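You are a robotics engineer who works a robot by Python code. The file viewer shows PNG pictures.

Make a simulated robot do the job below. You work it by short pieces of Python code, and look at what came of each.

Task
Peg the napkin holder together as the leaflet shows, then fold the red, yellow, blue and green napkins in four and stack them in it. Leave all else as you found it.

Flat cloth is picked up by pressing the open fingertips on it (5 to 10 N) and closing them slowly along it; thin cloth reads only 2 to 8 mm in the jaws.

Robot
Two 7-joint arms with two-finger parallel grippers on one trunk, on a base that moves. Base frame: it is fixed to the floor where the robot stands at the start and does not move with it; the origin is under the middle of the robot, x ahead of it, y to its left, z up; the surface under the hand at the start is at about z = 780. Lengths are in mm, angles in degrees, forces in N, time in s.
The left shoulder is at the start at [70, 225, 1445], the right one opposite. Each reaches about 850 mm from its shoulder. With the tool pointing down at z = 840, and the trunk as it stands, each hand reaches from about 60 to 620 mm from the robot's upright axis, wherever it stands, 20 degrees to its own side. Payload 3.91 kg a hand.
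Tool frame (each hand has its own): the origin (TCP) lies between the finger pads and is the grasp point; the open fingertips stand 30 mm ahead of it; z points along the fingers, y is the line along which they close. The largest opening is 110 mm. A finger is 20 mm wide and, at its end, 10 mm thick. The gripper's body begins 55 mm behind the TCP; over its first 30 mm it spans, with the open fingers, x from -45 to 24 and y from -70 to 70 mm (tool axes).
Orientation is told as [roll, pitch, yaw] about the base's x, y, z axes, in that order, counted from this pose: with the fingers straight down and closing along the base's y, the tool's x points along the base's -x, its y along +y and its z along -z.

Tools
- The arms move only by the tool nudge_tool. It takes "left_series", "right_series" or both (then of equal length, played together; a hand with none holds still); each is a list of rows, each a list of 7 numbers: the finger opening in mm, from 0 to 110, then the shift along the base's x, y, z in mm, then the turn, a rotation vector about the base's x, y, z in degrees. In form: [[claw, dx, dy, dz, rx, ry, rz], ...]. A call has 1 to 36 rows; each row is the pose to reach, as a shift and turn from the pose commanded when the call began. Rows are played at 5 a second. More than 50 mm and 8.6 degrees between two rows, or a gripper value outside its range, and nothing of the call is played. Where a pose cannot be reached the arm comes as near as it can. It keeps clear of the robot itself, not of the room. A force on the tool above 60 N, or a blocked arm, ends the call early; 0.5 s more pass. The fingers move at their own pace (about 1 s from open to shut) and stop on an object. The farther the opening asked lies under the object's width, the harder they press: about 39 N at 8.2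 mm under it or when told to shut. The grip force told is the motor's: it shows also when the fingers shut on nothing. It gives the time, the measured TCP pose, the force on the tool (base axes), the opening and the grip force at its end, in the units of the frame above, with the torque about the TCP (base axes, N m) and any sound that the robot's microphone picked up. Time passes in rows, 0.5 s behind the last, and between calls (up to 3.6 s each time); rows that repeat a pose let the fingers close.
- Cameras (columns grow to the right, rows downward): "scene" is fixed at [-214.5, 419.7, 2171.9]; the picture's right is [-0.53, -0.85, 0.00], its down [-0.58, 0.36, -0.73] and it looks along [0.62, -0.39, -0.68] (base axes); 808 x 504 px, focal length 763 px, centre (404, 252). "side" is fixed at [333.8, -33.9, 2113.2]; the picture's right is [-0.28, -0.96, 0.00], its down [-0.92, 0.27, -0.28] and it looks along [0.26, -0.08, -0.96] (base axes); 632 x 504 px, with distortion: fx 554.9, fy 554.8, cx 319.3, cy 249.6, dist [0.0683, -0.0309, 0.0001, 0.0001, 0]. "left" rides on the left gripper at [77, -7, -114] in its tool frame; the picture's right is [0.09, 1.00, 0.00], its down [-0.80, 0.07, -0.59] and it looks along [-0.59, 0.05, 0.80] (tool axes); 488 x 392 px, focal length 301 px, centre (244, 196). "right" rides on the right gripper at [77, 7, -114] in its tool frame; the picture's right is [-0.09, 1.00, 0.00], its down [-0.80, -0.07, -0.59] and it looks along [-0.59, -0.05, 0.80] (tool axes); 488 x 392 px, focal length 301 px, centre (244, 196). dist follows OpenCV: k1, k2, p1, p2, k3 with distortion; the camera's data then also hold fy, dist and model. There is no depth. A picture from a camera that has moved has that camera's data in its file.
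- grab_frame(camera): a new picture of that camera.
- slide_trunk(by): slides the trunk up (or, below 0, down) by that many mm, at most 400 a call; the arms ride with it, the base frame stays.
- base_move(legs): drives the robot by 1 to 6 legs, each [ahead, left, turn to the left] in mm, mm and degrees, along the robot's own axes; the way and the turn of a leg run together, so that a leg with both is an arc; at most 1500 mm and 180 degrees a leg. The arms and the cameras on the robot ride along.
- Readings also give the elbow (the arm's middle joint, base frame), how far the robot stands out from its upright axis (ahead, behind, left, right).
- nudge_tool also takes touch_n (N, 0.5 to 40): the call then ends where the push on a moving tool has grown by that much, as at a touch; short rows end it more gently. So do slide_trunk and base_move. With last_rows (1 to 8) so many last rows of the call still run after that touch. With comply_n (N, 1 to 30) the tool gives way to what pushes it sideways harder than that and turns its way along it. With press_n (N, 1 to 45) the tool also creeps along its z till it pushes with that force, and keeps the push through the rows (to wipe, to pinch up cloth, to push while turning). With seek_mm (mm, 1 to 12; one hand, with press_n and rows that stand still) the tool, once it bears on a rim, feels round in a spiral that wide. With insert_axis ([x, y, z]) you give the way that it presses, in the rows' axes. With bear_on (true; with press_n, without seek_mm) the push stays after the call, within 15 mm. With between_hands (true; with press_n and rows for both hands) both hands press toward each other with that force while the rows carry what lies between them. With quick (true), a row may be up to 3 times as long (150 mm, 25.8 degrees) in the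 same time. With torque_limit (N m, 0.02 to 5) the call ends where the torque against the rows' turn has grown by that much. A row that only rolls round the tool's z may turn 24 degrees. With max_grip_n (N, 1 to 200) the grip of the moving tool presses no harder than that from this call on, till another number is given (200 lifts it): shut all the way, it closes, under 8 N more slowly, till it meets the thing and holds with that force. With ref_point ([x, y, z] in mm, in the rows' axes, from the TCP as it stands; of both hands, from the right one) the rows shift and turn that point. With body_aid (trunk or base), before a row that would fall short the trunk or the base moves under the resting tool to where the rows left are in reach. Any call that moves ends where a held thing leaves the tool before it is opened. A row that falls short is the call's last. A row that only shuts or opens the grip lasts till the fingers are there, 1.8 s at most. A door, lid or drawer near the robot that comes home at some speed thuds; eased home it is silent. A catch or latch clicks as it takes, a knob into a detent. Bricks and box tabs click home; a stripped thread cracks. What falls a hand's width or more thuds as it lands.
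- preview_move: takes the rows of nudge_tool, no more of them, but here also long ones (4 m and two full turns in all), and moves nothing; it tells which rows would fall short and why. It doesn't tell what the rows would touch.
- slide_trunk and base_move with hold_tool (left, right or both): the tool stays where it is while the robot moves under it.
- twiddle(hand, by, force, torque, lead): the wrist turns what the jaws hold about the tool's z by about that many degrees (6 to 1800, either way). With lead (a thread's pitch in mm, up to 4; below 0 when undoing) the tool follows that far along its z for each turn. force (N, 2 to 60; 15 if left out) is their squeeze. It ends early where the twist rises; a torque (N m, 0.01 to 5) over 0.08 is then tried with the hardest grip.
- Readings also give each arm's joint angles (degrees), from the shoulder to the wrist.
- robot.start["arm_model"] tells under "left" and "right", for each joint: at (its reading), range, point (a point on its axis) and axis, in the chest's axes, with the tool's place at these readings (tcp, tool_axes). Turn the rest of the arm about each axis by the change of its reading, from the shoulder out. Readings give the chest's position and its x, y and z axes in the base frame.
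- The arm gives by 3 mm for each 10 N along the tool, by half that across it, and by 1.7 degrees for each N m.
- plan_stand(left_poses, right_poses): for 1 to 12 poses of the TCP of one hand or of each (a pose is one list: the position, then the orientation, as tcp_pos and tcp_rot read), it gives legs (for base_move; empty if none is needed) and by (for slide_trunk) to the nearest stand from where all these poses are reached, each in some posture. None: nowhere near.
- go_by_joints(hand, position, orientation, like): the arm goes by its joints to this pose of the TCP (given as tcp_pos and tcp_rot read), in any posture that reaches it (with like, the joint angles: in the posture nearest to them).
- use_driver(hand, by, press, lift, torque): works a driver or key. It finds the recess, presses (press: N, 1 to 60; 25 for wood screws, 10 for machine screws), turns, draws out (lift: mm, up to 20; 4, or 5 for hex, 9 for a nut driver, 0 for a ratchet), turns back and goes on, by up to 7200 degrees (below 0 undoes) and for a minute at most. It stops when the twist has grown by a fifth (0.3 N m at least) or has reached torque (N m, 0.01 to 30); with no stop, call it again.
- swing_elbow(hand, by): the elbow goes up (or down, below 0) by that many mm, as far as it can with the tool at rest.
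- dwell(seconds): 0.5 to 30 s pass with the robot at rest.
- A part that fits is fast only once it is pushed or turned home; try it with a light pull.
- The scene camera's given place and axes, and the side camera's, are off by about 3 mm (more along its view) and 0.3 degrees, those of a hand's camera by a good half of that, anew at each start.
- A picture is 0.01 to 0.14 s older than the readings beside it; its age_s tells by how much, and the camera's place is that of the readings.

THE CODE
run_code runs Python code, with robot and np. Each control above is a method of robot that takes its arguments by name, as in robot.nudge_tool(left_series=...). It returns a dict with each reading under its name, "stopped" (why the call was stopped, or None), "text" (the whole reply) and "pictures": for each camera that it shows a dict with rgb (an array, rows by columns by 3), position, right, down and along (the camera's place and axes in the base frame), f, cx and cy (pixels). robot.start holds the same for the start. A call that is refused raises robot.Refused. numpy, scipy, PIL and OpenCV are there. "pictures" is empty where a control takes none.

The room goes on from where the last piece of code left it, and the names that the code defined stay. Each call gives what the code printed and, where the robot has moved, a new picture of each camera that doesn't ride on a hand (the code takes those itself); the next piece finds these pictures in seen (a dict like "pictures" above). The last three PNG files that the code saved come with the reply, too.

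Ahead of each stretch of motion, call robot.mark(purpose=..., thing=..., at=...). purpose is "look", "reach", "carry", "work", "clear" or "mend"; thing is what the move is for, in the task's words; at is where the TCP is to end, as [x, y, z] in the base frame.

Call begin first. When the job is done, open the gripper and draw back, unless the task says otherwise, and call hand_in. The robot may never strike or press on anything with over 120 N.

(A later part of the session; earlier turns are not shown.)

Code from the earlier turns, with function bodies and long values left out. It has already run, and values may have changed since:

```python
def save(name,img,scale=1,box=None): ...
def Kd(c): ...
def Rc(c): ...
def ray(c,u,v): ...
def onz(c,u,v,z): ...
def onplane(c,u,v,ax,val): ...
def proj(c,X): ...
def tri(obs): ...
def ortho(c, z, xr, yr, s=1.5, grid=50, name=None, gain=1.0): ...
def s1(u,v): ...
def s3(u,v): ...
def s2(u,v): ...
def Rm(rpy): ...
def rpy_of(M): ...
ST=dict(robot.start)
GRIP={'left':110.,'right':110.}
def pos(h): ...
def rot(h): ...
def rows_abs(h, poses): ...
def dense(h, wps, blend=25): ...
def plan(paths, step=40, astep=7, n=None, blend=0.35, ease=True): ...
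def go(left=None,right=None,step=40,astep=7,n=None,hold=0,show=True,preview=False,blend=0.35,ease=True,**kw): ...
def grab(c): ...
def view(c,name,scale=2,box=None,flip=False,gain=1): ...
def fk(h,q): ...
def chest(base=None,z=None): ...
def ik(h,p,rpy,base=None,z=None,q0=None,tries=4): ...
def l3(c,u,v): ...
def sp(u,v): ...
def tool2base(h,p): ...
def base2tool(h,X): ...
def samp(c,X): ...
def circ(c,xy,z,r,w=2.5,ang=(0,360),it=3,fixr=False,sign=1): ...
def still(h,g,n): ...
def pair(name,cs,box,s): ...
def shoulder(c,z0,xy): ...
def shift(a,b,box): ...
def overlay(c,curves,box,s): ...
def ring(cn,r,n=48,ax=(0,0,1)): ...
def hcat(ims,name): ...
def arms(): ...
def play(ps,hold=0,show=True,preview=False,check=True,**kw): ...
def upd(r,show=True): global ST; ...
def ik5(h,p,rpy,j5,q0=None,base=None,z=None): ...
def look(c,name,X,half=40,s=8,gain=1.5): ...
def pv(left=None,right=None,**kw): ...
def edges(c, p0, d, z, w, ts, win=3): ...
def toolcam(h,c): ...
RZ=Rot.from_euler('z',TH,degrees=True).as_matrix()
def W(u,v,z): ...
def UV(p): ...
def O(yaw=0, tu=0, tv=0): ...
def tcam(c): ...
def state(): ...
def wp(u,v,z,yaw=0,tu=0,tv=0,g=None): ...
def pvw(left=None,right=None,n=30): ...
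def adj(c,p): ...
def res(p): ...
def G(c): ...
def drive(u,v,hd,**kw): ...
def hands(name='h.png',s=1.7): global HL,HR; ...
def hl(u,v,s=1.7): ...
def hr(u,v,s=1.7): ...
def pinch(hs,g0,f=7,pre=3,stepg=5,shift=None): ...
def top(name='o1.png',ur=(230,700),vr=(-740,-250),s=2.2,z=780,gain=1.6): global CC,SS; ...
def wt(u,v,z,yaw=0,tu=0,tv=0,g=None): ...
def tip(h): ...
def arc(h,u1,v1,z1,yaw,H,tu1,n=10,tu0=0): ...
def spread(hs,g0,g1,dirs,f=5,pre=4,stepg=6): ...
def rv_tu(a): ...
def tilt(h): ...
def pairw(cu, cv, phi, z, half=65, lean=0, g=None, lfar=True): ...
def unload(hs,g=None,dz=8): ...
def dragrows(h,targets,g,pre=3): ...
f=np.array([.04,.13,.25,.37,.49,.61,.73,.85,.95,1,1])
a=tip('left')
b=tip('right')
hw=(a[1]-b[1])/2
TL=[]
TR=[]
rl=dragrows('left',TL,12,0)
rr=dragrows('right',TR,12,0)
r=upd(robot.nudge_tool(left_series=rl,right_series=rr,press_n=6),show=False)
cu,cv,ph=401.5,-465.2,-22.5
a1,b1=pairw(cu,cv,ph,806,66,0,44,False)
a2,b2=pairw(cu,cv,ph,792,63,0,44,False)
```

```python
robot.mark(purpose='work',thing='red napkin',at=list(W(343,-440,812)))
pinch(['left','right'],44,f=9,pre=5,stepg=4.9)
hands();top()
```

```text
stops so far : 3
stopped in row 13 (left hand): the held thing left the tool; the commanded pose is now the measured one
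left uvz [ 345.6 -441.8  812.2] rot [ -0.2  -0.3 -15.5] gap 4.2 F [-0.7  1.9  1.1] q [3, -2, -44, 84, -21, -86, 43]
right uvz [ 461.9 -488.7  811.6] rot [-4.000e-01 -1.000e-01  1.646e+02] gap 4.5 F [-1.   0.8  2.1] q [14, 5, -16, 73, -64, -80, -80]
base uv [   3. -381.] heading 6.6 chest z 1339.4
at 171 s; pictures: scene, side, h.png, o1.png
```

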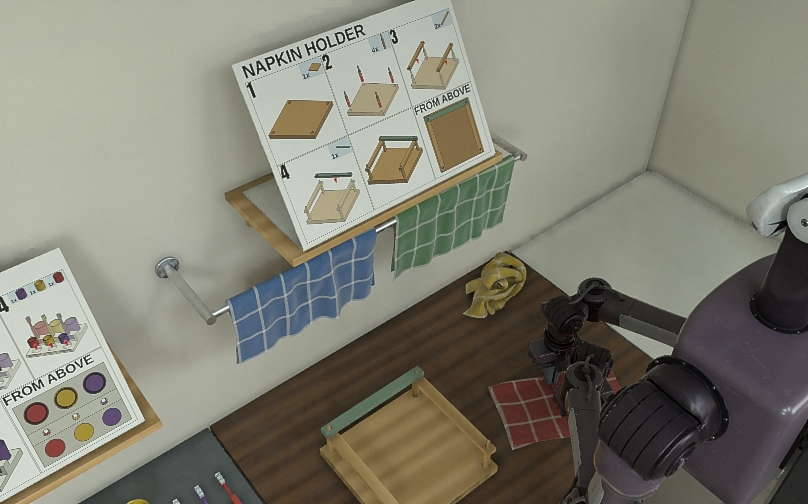

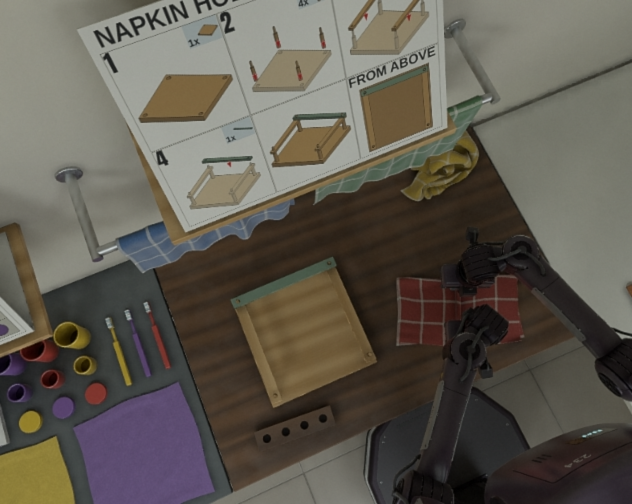

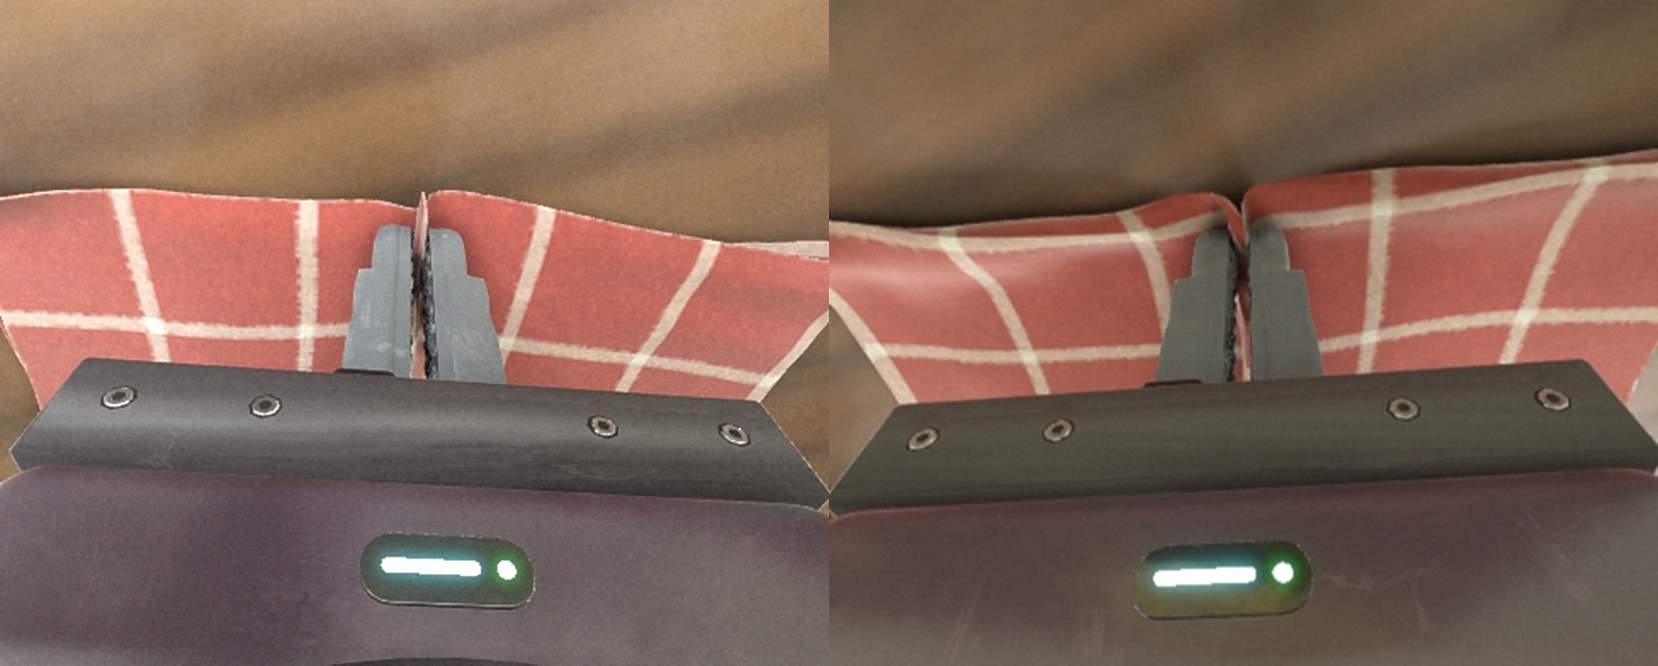

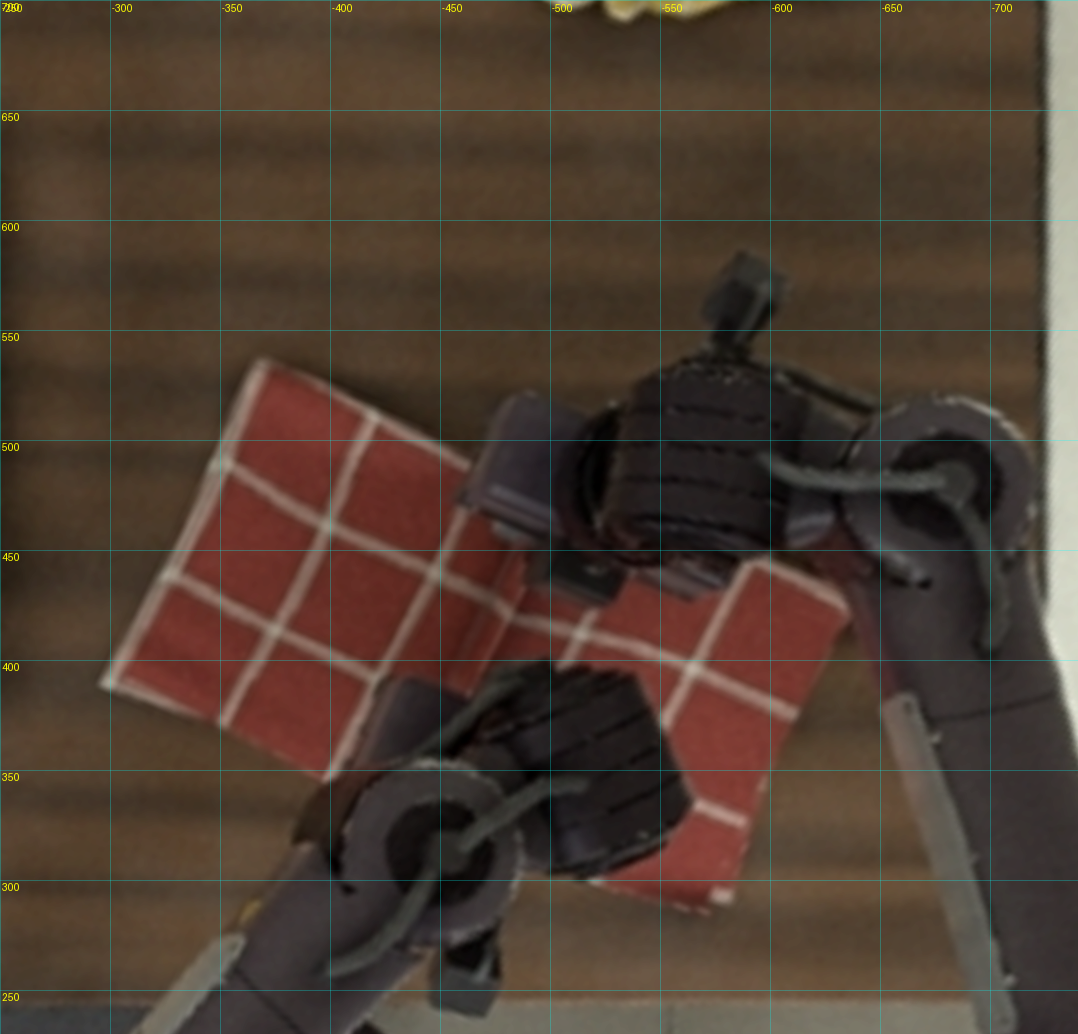

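```python
upd(robot.nudge_tool(left_series=[[0,0,0,0,0,0,0]],right_series=[[0,0,0,0,0,0,0]]))
robot.mark(purpose='carry',thing='red napkin',at=list(W(420,-42,835)))
a=tip('left');b=tip('right');m=(a+b)/2;hw=np.linalg.norm((a-b)[:2])/2;print(m,hw)
def pairT(cu,cv,phi,z,tu=0,g=0,half=None):
    half=hw if half is None else half
    c=np.array([np.cos(np.radians(phi)),np.sin(np.radians(phi))]);a=np.array([cu,cv])-half*c;b=np.array([cu,cv])+half*c
    return wt(*a,z,phi,tu,0,g),wt(*b,z,phi+180,tu,0,g)
def gopair(seq,**kw):
    ps=[pairT(*s) for s in seq];return go(left=[p[0] for p in ps],right=[p[1] for p in ps],**kw)
seq=[(m[0],m[1],-22.3,860,0),(m[0],m[1],-24,935,4)]
gopair(seq,step=20)
hands();top();view(CC,'s2.png',5,(440,280,660,500))
```

```text
t 171.7 stopped: None
  left pos [ 396.3 -396.   812.2] rot [ -0.2  -0.3 -15.5] F [-0.1  1.4  0.8] gap 2.6 grip 39.5
  right pos [ 517.5 -429.3  811.6] rot [ -0.4  -0.2 164.6] F [-0.8  0.4  2. ] gap 2.3 grip 39.0
   left_mean force : [-0.39, 1.5, 0.72]
   right_mean force : [-0.97, 0.57, 1.95]
   stops so far : 3
[ 403.2489729  -465.21793244  781.90075392] 62.71519658128928
t 176.5 stopped: None
  left pos [ 394.9 -395.1  964.7] rot [  1.6  -3.7 -16.7] F [ 1.5 -0.2 -1.8] gap 2.6 grip 38.8
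  right pos [ 515.  -431.3  964.8] rot [ -1.7   3.7 162.8] F [ 0.1  0.6 -0.2] gap 2.3 grip 39.2
   stops so far : 3
at 177 s; pictures: scene, side, h.png, o1.png, s2.png
```

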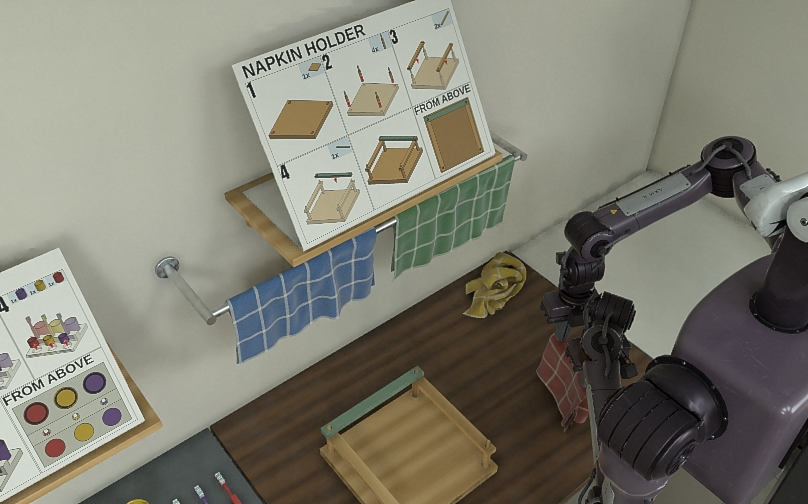

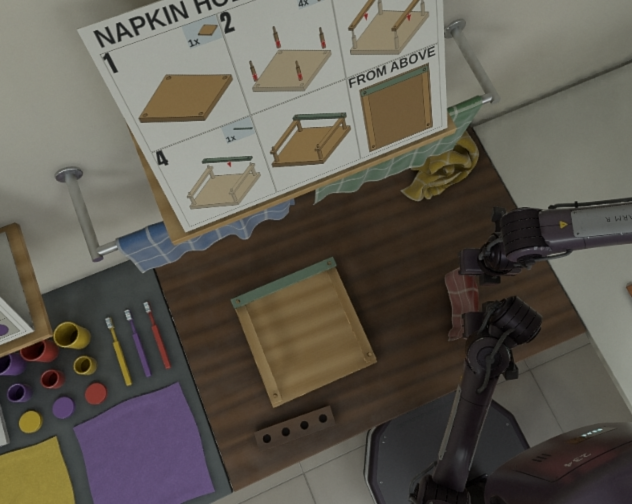

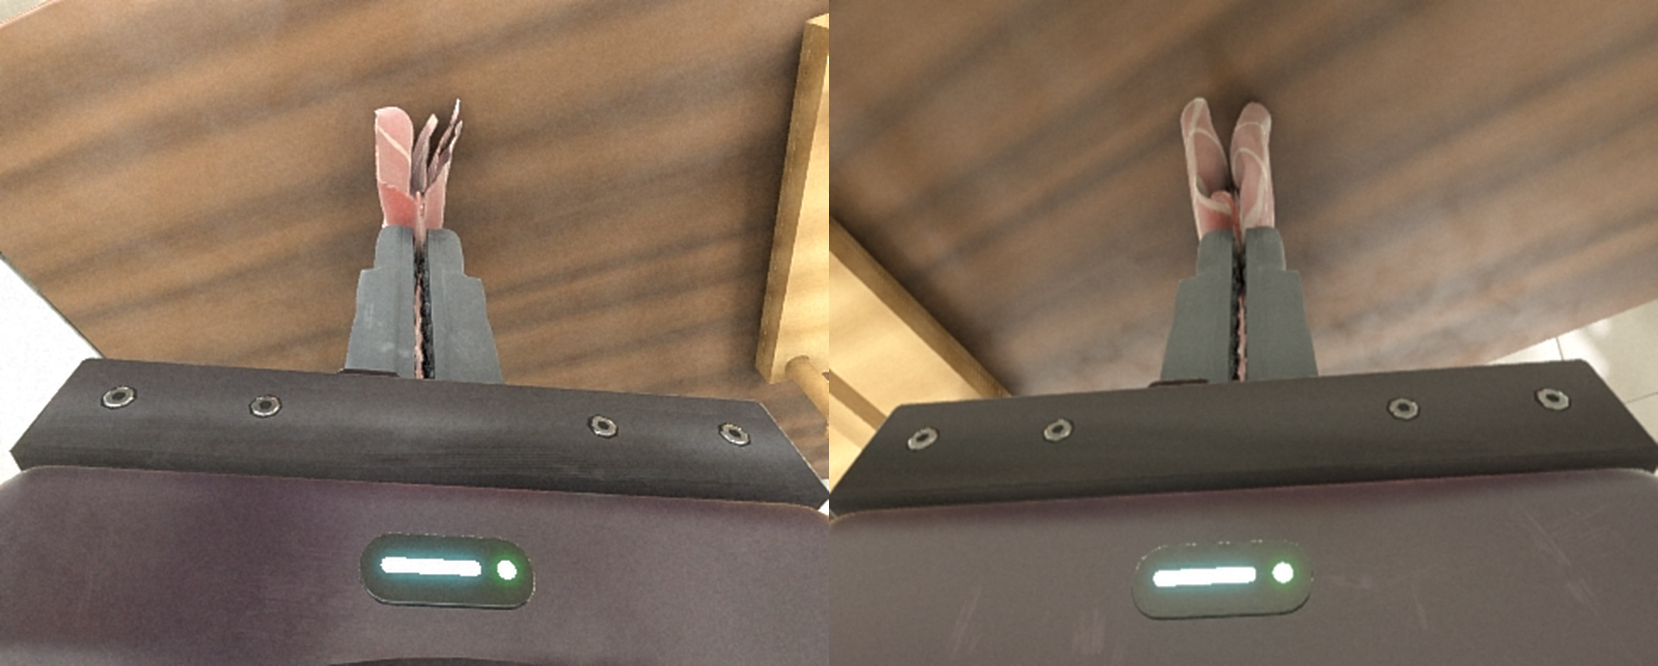

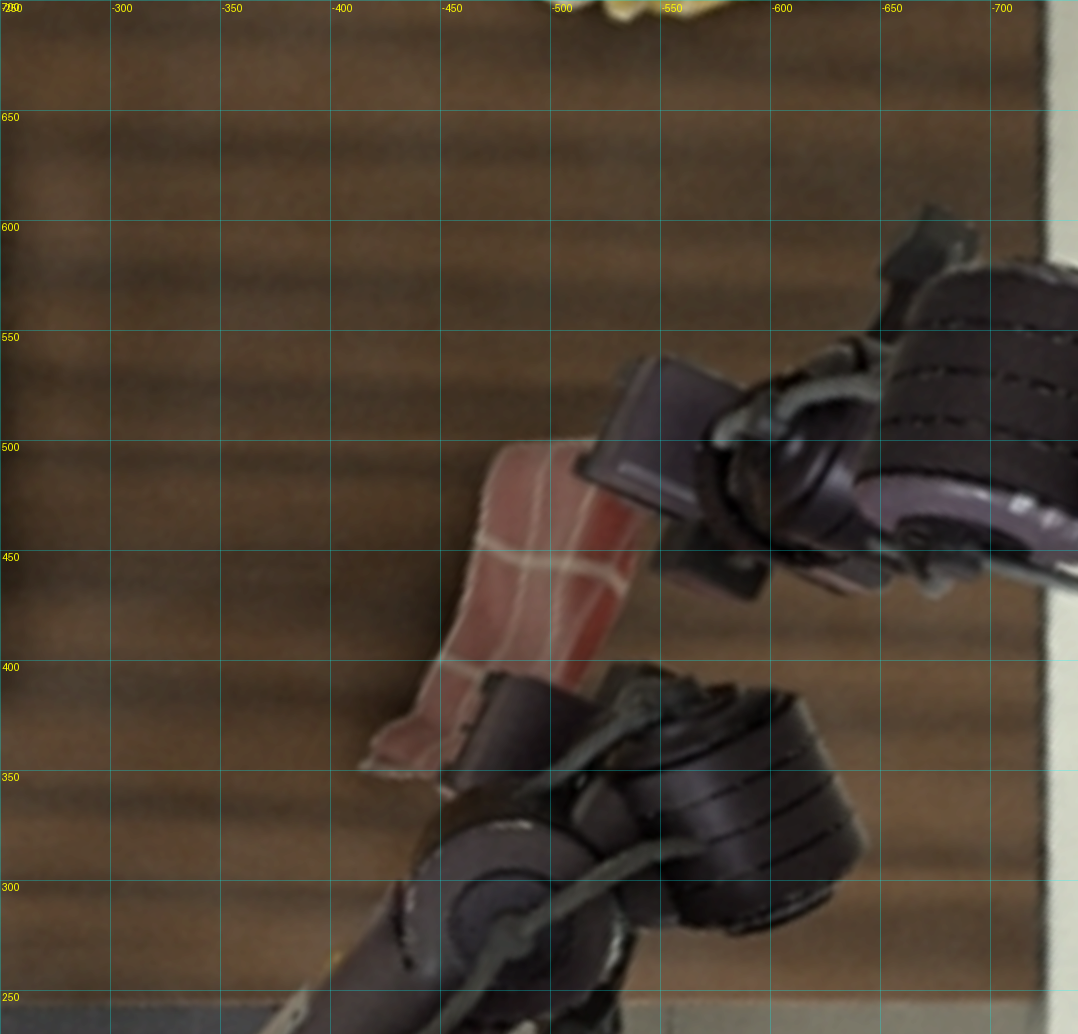

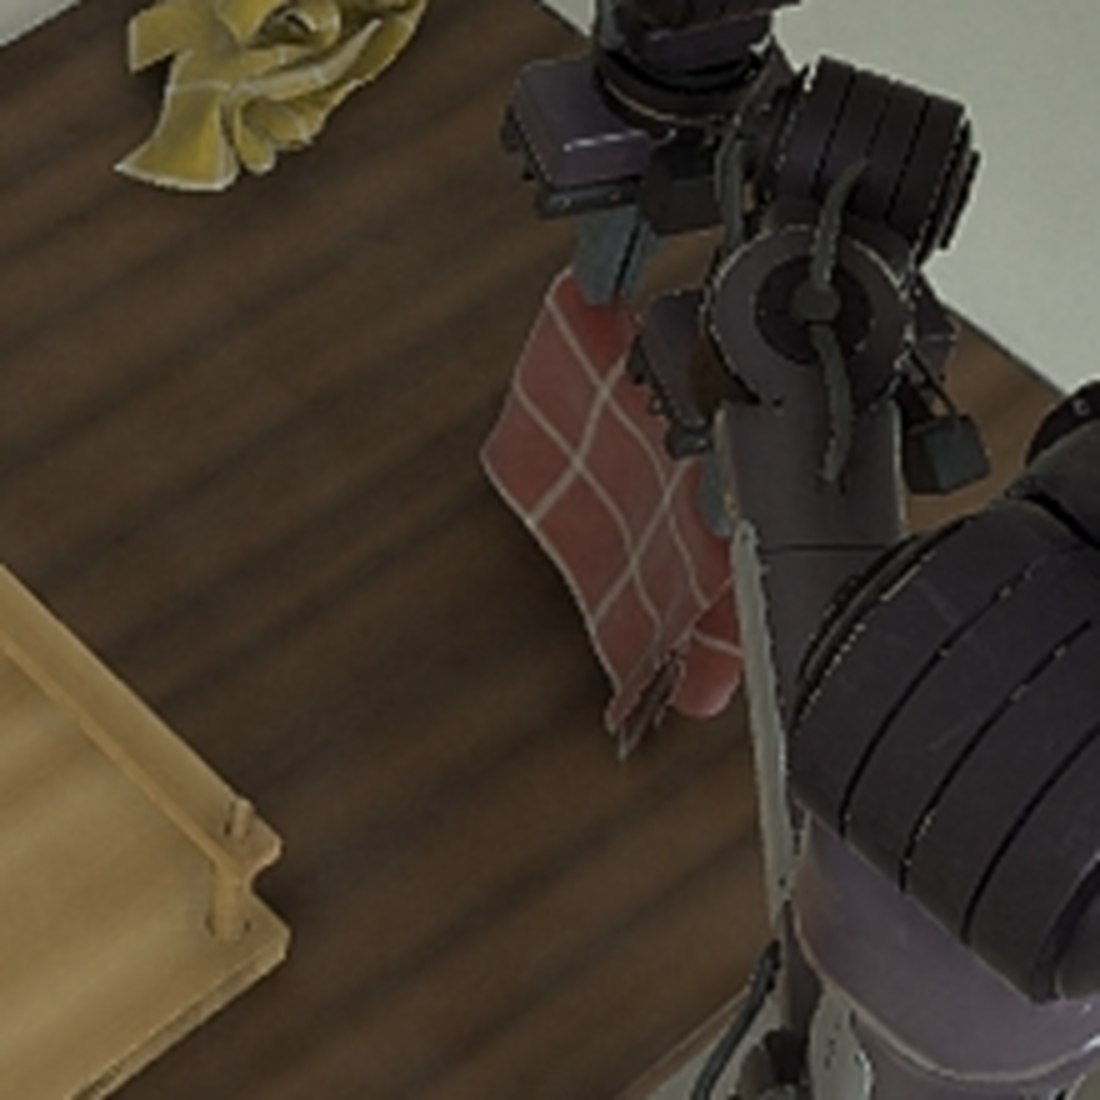

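```python
upd(robot.slide_trunk(by=45),show=False);state()
seq=[(385,-440,-55,980,8),(332,-384,-90,978,12)]
gopair(seq,step=25,astep=6.5,show=False);state()
drive(0,-102,0);state()
hands();top(ur=(230,700),vr=(-350,140))
```

```text
stops so far : 3
left uvz [ 344.5 -440.4 1008.3] rot [  1.6  -3.6 -17.1] gap 2.6 F [ 0.2 -0.4 -1.1] q [0, -7, -41, 107, -24, -110, 40]
right uvz [ 458.7 -490.9 1008.9] rot [ -1.6   3.7 162.8] gap 2.3 F [-0.7 -0.1  0.5] q [91, 30, -112, 101, -67, -8, 4]
base uv [   3. -381.] heading 6.6 chest z 1384.2
Traceback (most recent call last):
  File "code84", line 4, in <module>
    gopair(seq,step=25,astep=6.5,show=False);state()
    ~~~~~~^^^^^^^^^^^^^^^^^^^^^^^^^^^^^^^^^^
  File "code83", line 10, in gopair
    ps=[pairT(*s) for s in seq];return go(left=[p[0] for p in ps],right=[p[1] for p in ps],**kw)
                                       ~~^^^^^^^^^^^^^^^^^^^^^^^^^^^^^^^^^^^^^^^^^^^^^^^^^^^^^^^
  File "code5", line 71, in go
    return play(plan(paths,step,astep,n,blend,ease),hold,show,preview,**kw)
  File "code31", line 7, in play
    if not r['text'].startswith('every row is in reach'): raise RuntimeError(r['text'])
                                                          ^^^^^^^^^^^^^^^^^^^^^^^^^^^^^
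RuntimeError: left hand would fall short: row 2, 3, 4, 5, 6, 7, 8 (row 2: the arm would meet the robot's body; short by 4.0 mm and 2.0 degrees; another posture of the arm reaches the last pose; with body_aid the robot looks for a place from which the rows are in reach)
right hand would fall short: row 7 (row 7: the arm would meet the other arm; short by 14.0 mm and 5.0 degrees; the last pose is in reach with the trunk moved by -300.0 mm; with body_aid the robot looks for a place from which the rows are in reach)
at 179 s; pictures: scene, side
```

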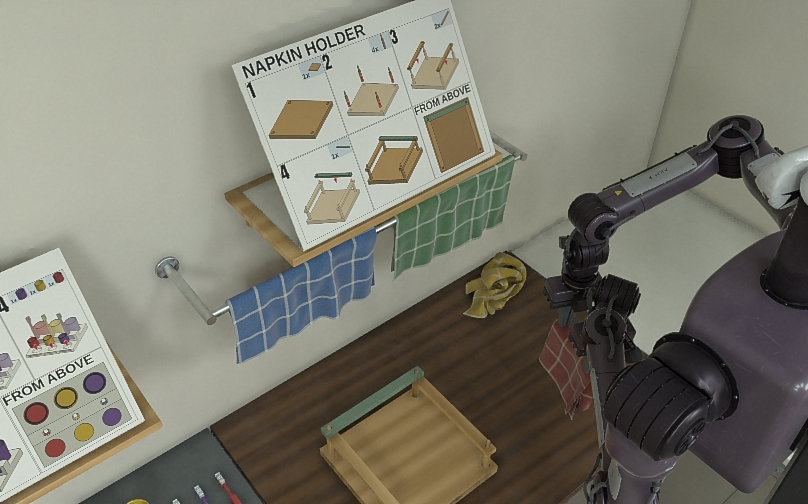

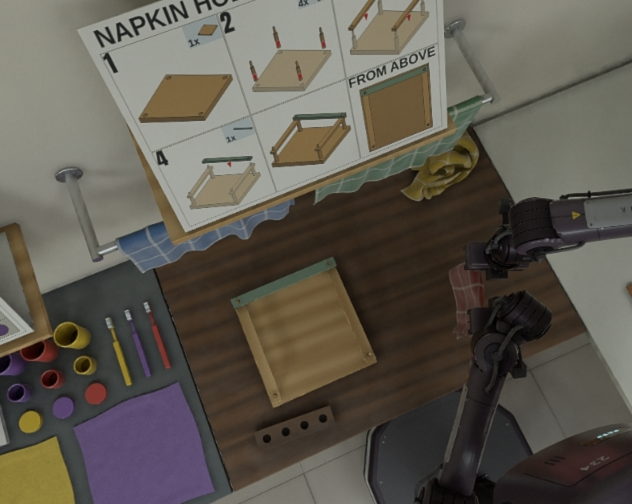

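```python
def pvpair(seq,n=20):
    ps=[pairT(*s) for s in seq];return pvw(left=[p[0] for p in ps],right=[p[1] for p in ps],n=n)[:200].replace('\n',' | ')
for t in(20,28,35):
  for u in(340,380):
    print(t,u,pvpair([(420,-460,-30,975,t*0.7),(420,-430,-55,972,t),(u,-384,-90,972,min(t,22))]))
```

```text
20 340 every row is in reach
20 380 every row is in reach
28 340 every row is in reach
28 380 every row is in reach
35 340 every row is in reach
35 380 every row is in reach
at 179 s; pictures: scene, side
```

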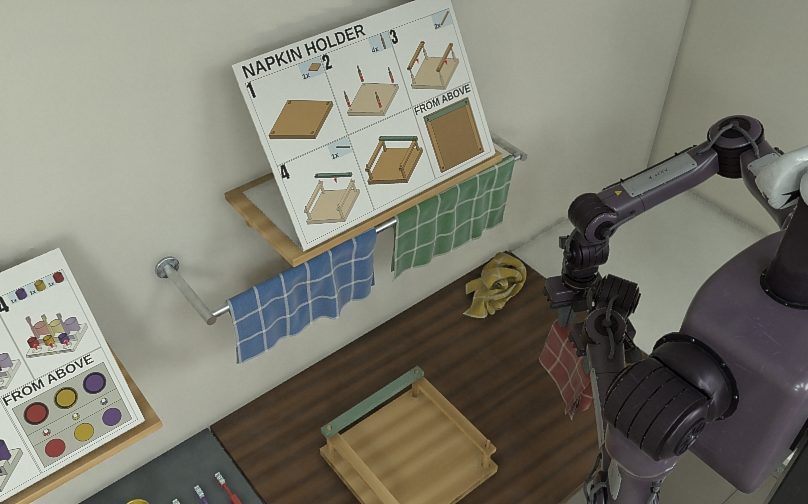

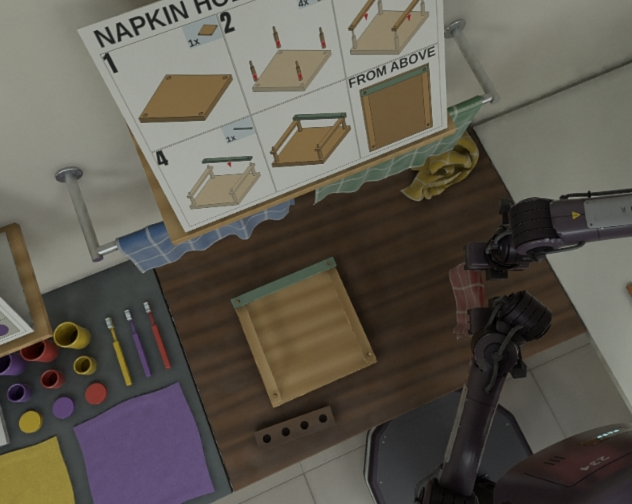

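```python
seq=[(415,-462,-30,976,15),(420,-447,-43,974,20),(412,-428,-57,972,23),(378,-405,-73,972,22),(335,-384,-90,972,20)]
gopair(seq,step=28,astep=7,show=False);state()
drive(0,-102,0);state()
hands();top(ur=(230,700),vr=(-350,140))
```

```text
stops so far : 3
left uvz [ 323.6 -320.5 1001.3] rot [ 20.   -0.3 -82.8] gap 2.6 F [ 0.2 -1.5 -0.2] q [-11, 16, -32, 128, -52, -95, -2]
right uvz [ 323.8 -446.5  999.7] rot [-20.    0.   97.3] gap 2.3 F [ 0.5 -0.6  0.8] q [84, 20, -116, 126, -77, -40, 107]
base uv [   3. -381.] heading 6.6 chest z 1384.1
   stops so far : 3
drive None
left uvz [ 319.4  -40.1 1001.1] rot [ 20.   -0.4 -82.4] gap 2.6 F [ 0.2 -1.7  0. ] q [-11, 16, -32, 128, -52, -95, -3]
right uvz [ 320.7 -166.5 1000.3] rot [-20.1   0.1  97.7] gap 2.3 F [0.9 2.1 0.1] q [84, 20, -116, 127, -77, -40, 107]
base uv [  1. -98.] heading 7.3 chest z 1384.1
at 186 s; pictures: scene, side, h.png, o1.png
```

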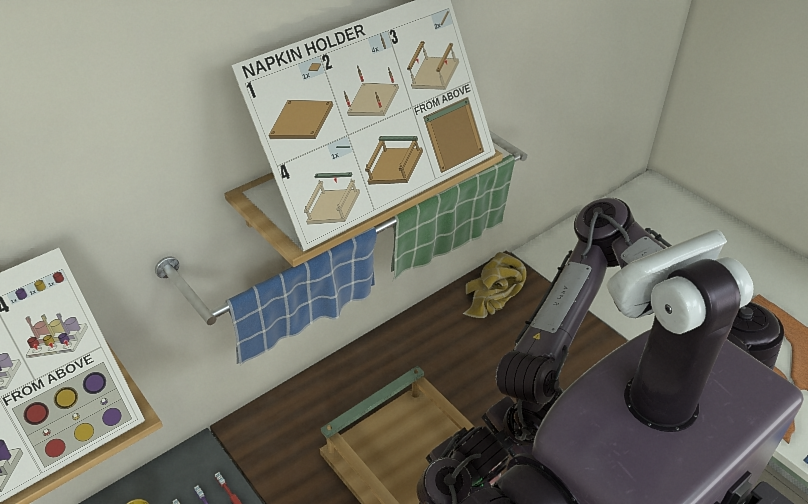

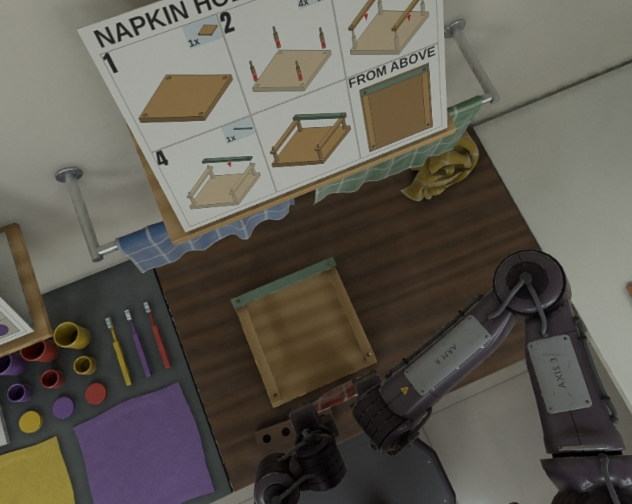

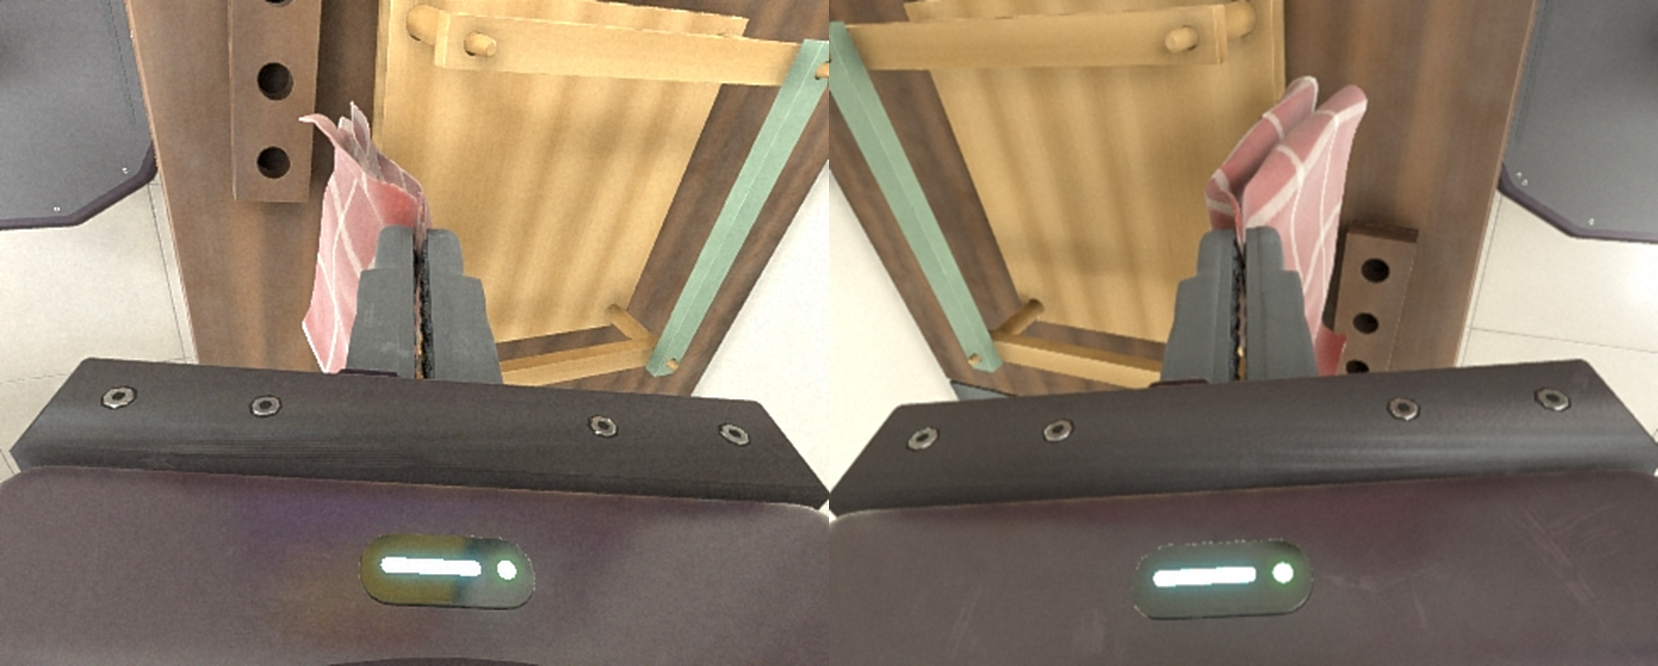

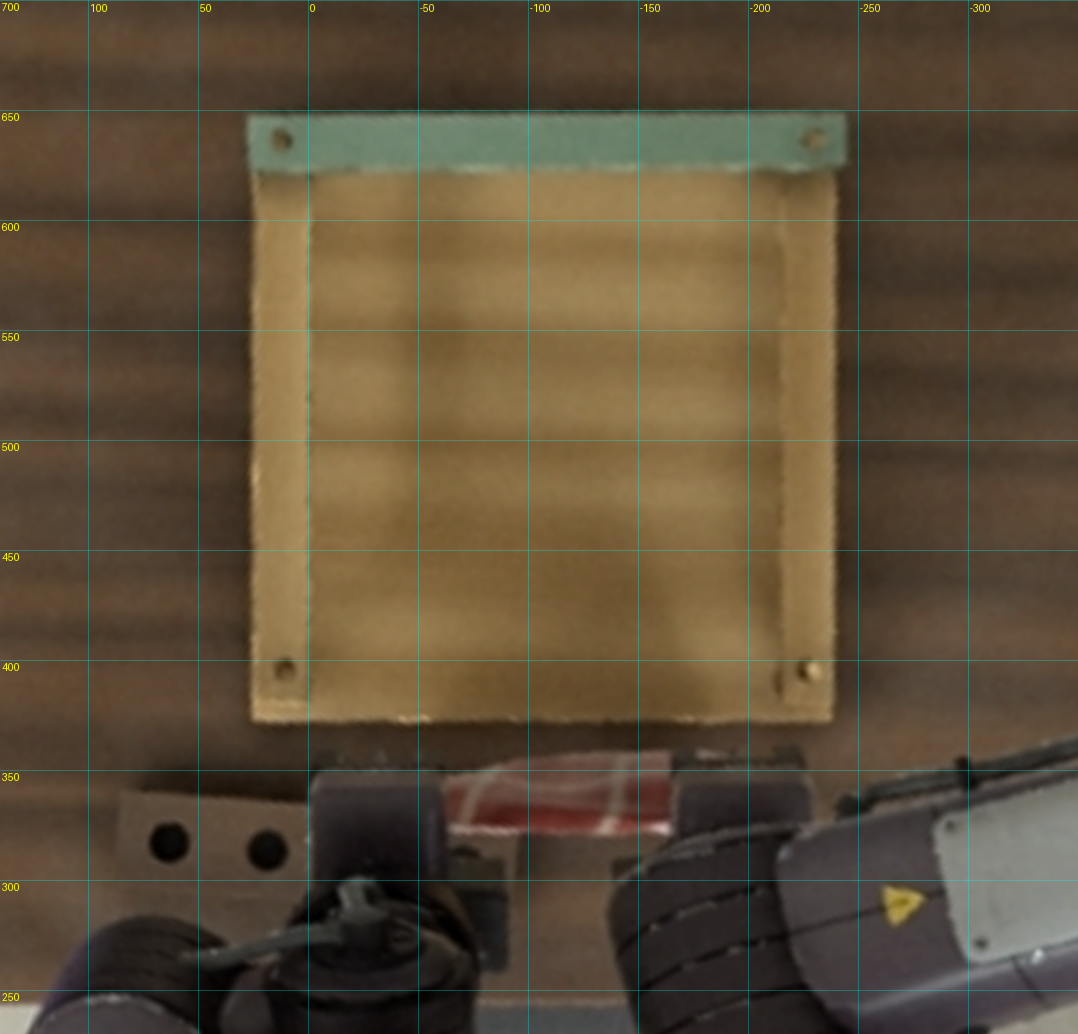

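```python
CV=-105.4
seq1=[(400,CV,-90,970,20),(572,CV,-90,966,18)]
seq2=[(560,CV,-90,951,19),(538,CV,-90,937,21),(503,CV,-90,903,25),(466,CV,-90,860,30),(440,CV,-90,826,34),(430,CV,-90,812,35)]
print(pvpair(seq1+seq2,30))
gopair(seq1,step=30,show=False);state();print(ST['right_elbow'],ST['left_elbow'])
hands('h0.png')
gopair(seq2,step=16,show=False);state()
hands();top(ur=(230,700),vr=(-350,140))
```

```text
every row is in reach
   stops so far : 3
left uvz [562.7 -44.5 994.3] rot [ 18.2   0.2 -82.8] gap 2.6 F [-1.8  0.3 -0.6] q [24, 1, -21, 83, -47, -87, -22]
right uvz [ 562.2 -169.2  994.3] rot [-18.1   0.   97.2] gap 2.3 F [0.5 0.8 0.3] q [88, 19, -113, 83, -58, -16, 63]
base uv [  1. -98.] heading 7.3 chest z 1385.3
[408.0, -357.0, 1366.0] [190.0, 147.0, 1118.0]
   stops so far : 3
left uvz [412.9 -42.3 837.7] rot [ 34.7  -0.3 -83.1] gap 2.6 F [-1.3 -1.4 -1.1] q [29, 32, -90, 93, 13, -61, -11]
right uvz [ 413.1 -167.6  837.3] rot [-34.8  -0.1  96.9] gap 2.3 F [2.6 0.7 0.3] q [67, 17, -132, 93, -25, -57, 62]
base uv [  1. -98.] heading 7.3 chest z 1384.3
at 192 s; pictures: scene, side, h0.png, h.png, o1.png
```

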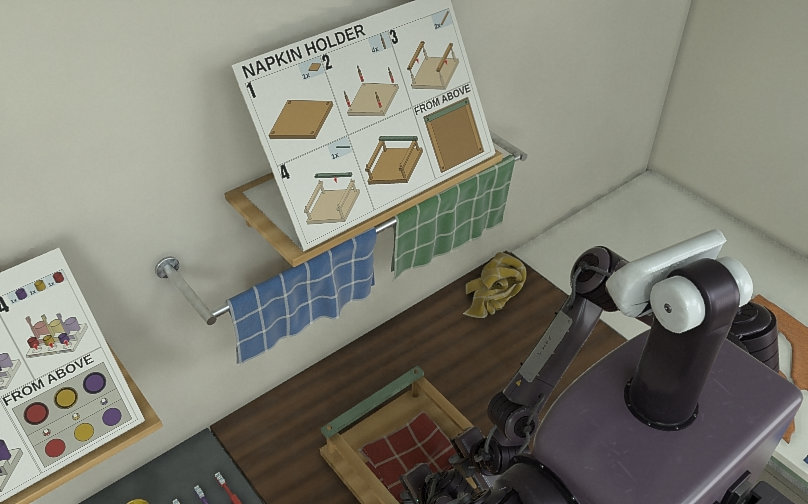

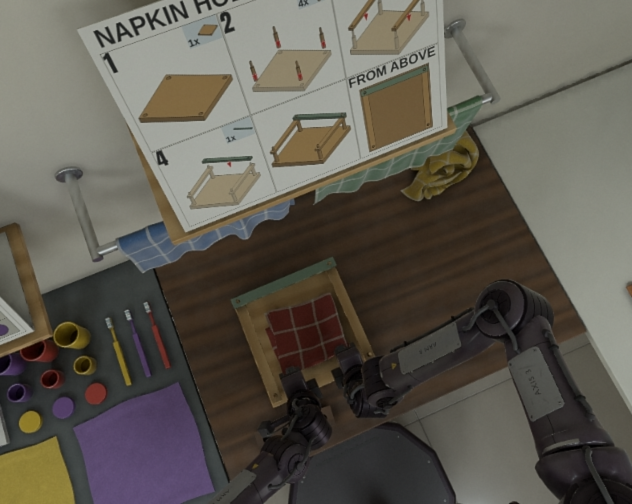

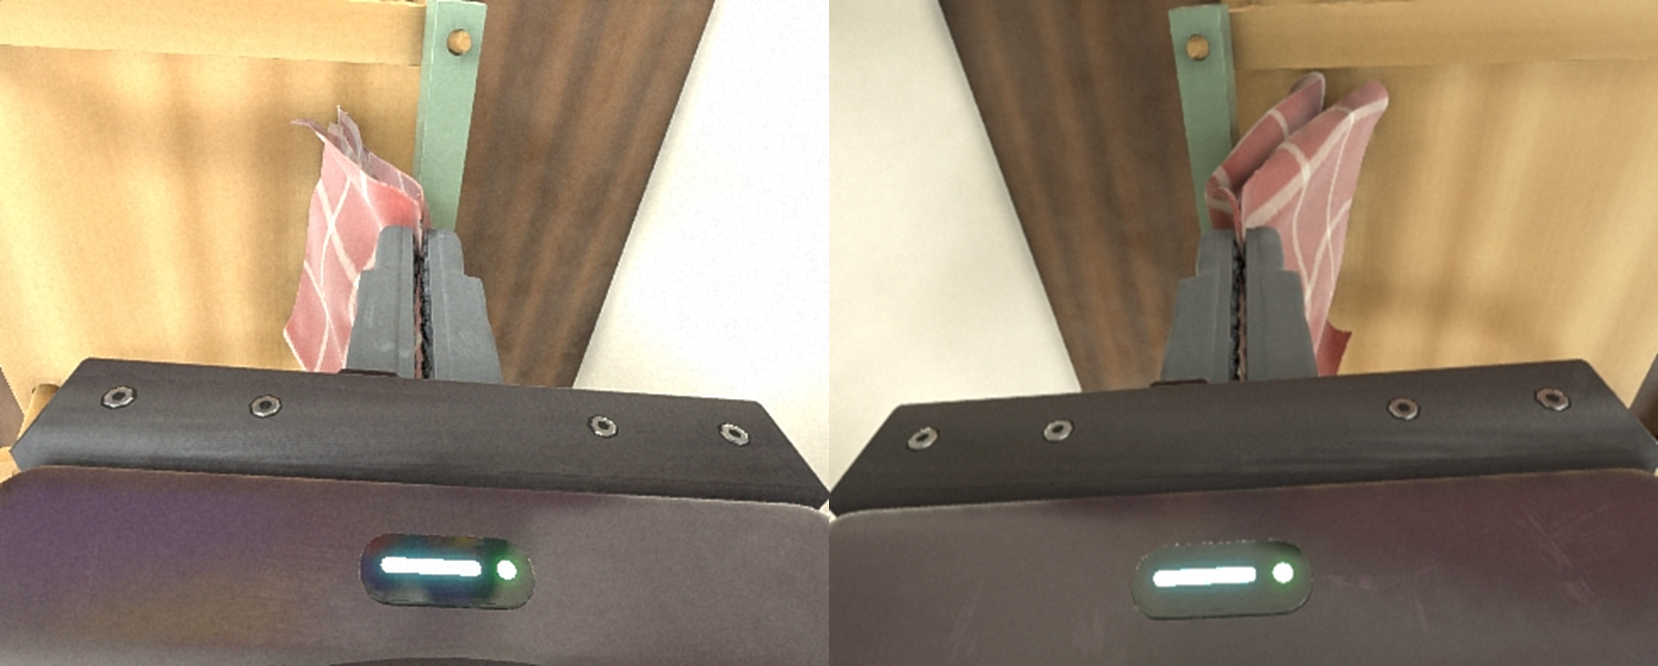

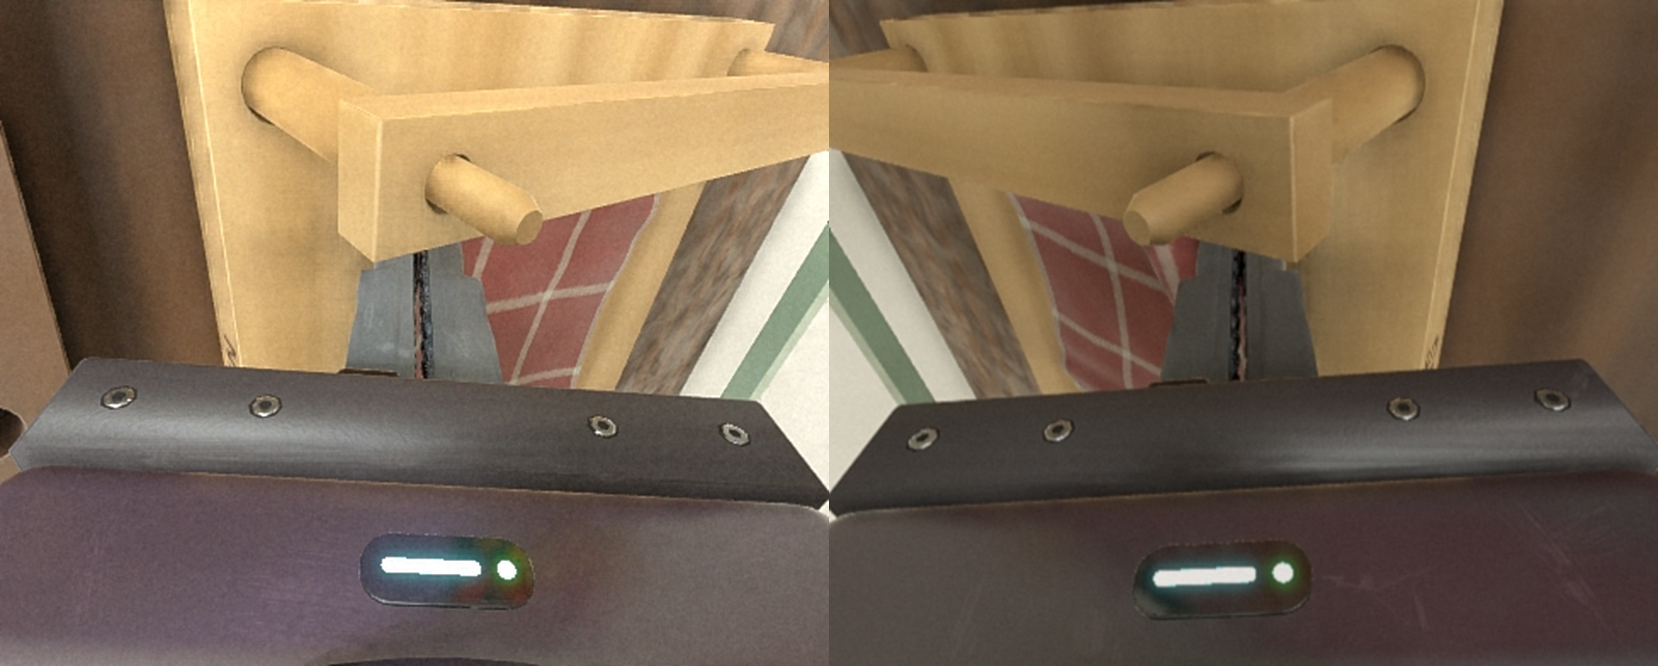

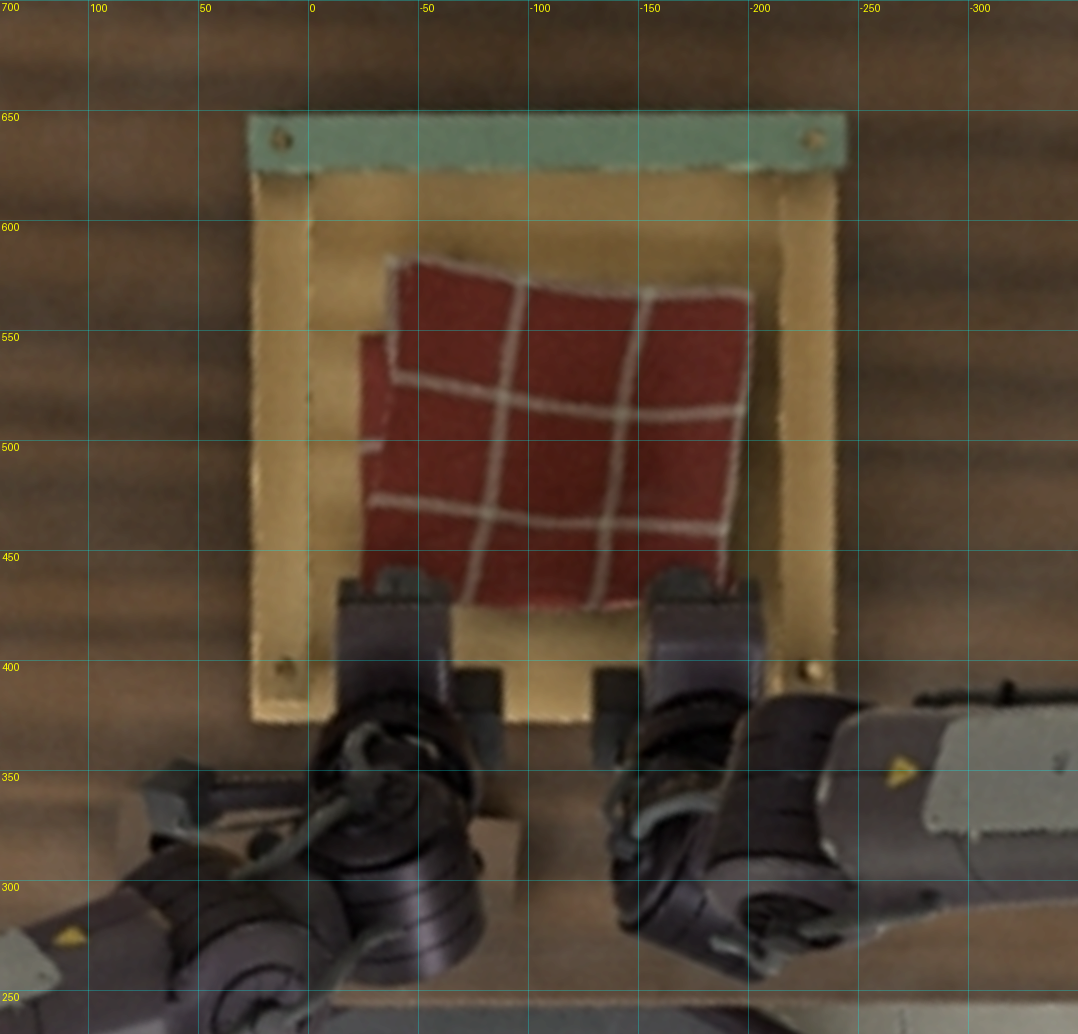

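```python
CT={'left':toolcam('left',grab('left')),'right':toolcam('right',grab('right'))}
def camat(h,p,M):
    # p in table frame, M base-frame rotation
    c=dict(CT[h]);Mt=RZ.T@M;c['position']=np.array(p)+Mt@CT[h]['position']
    for k in('right','down','along'): c[k]=Mt@CT[h][k]
    return c
cl=camat('left',(562.7,-44.5,994.3),Rm((18.2,0.2,-82.8)));cr=camat('right',(562.2,-169.2,994.3),Rm((-18.1,0,97.2)))
print('near-left corner',tri([(cl,292/1.7,122/1.7),(cr,(1351-829)/1.7,331/1.7)]))
print('near-right corner',tri([(cl,284/1.7,331/1.7),(cr,(1386-829)/1.7,88/1.7)]))
for z in(810,820,830): print(z,'far-left',onz(cl,339/1.7,107/1.7,z).round(0),'far-right',onz(cr,(1318-829)/1.7,73/1.7,z).round(0))
view(CC,'s2.png',10,(345,400,475,504),gain=1.6)
ortho(SS,806,(400,620),(-220,10),4.5,name='o1.png',gain=2.2)
```

```text
near-left corner (array([553. , -40.1, 822.7]), [1.1, 1.1])
near-right corner (array([ 543.3, -184.6,  803.7]), [1.5, 1.5])
810 far-left [579. -35. 810.] far-right [ 579. -194.  810.]
820 far-left [577. -33. 820.] far-right [ 577. -196.  820.]
830 far-left [575. -31. 830.] far-right [ 575. -197.  830.]
at 192 s; pictures: s2.png, o1.png
```

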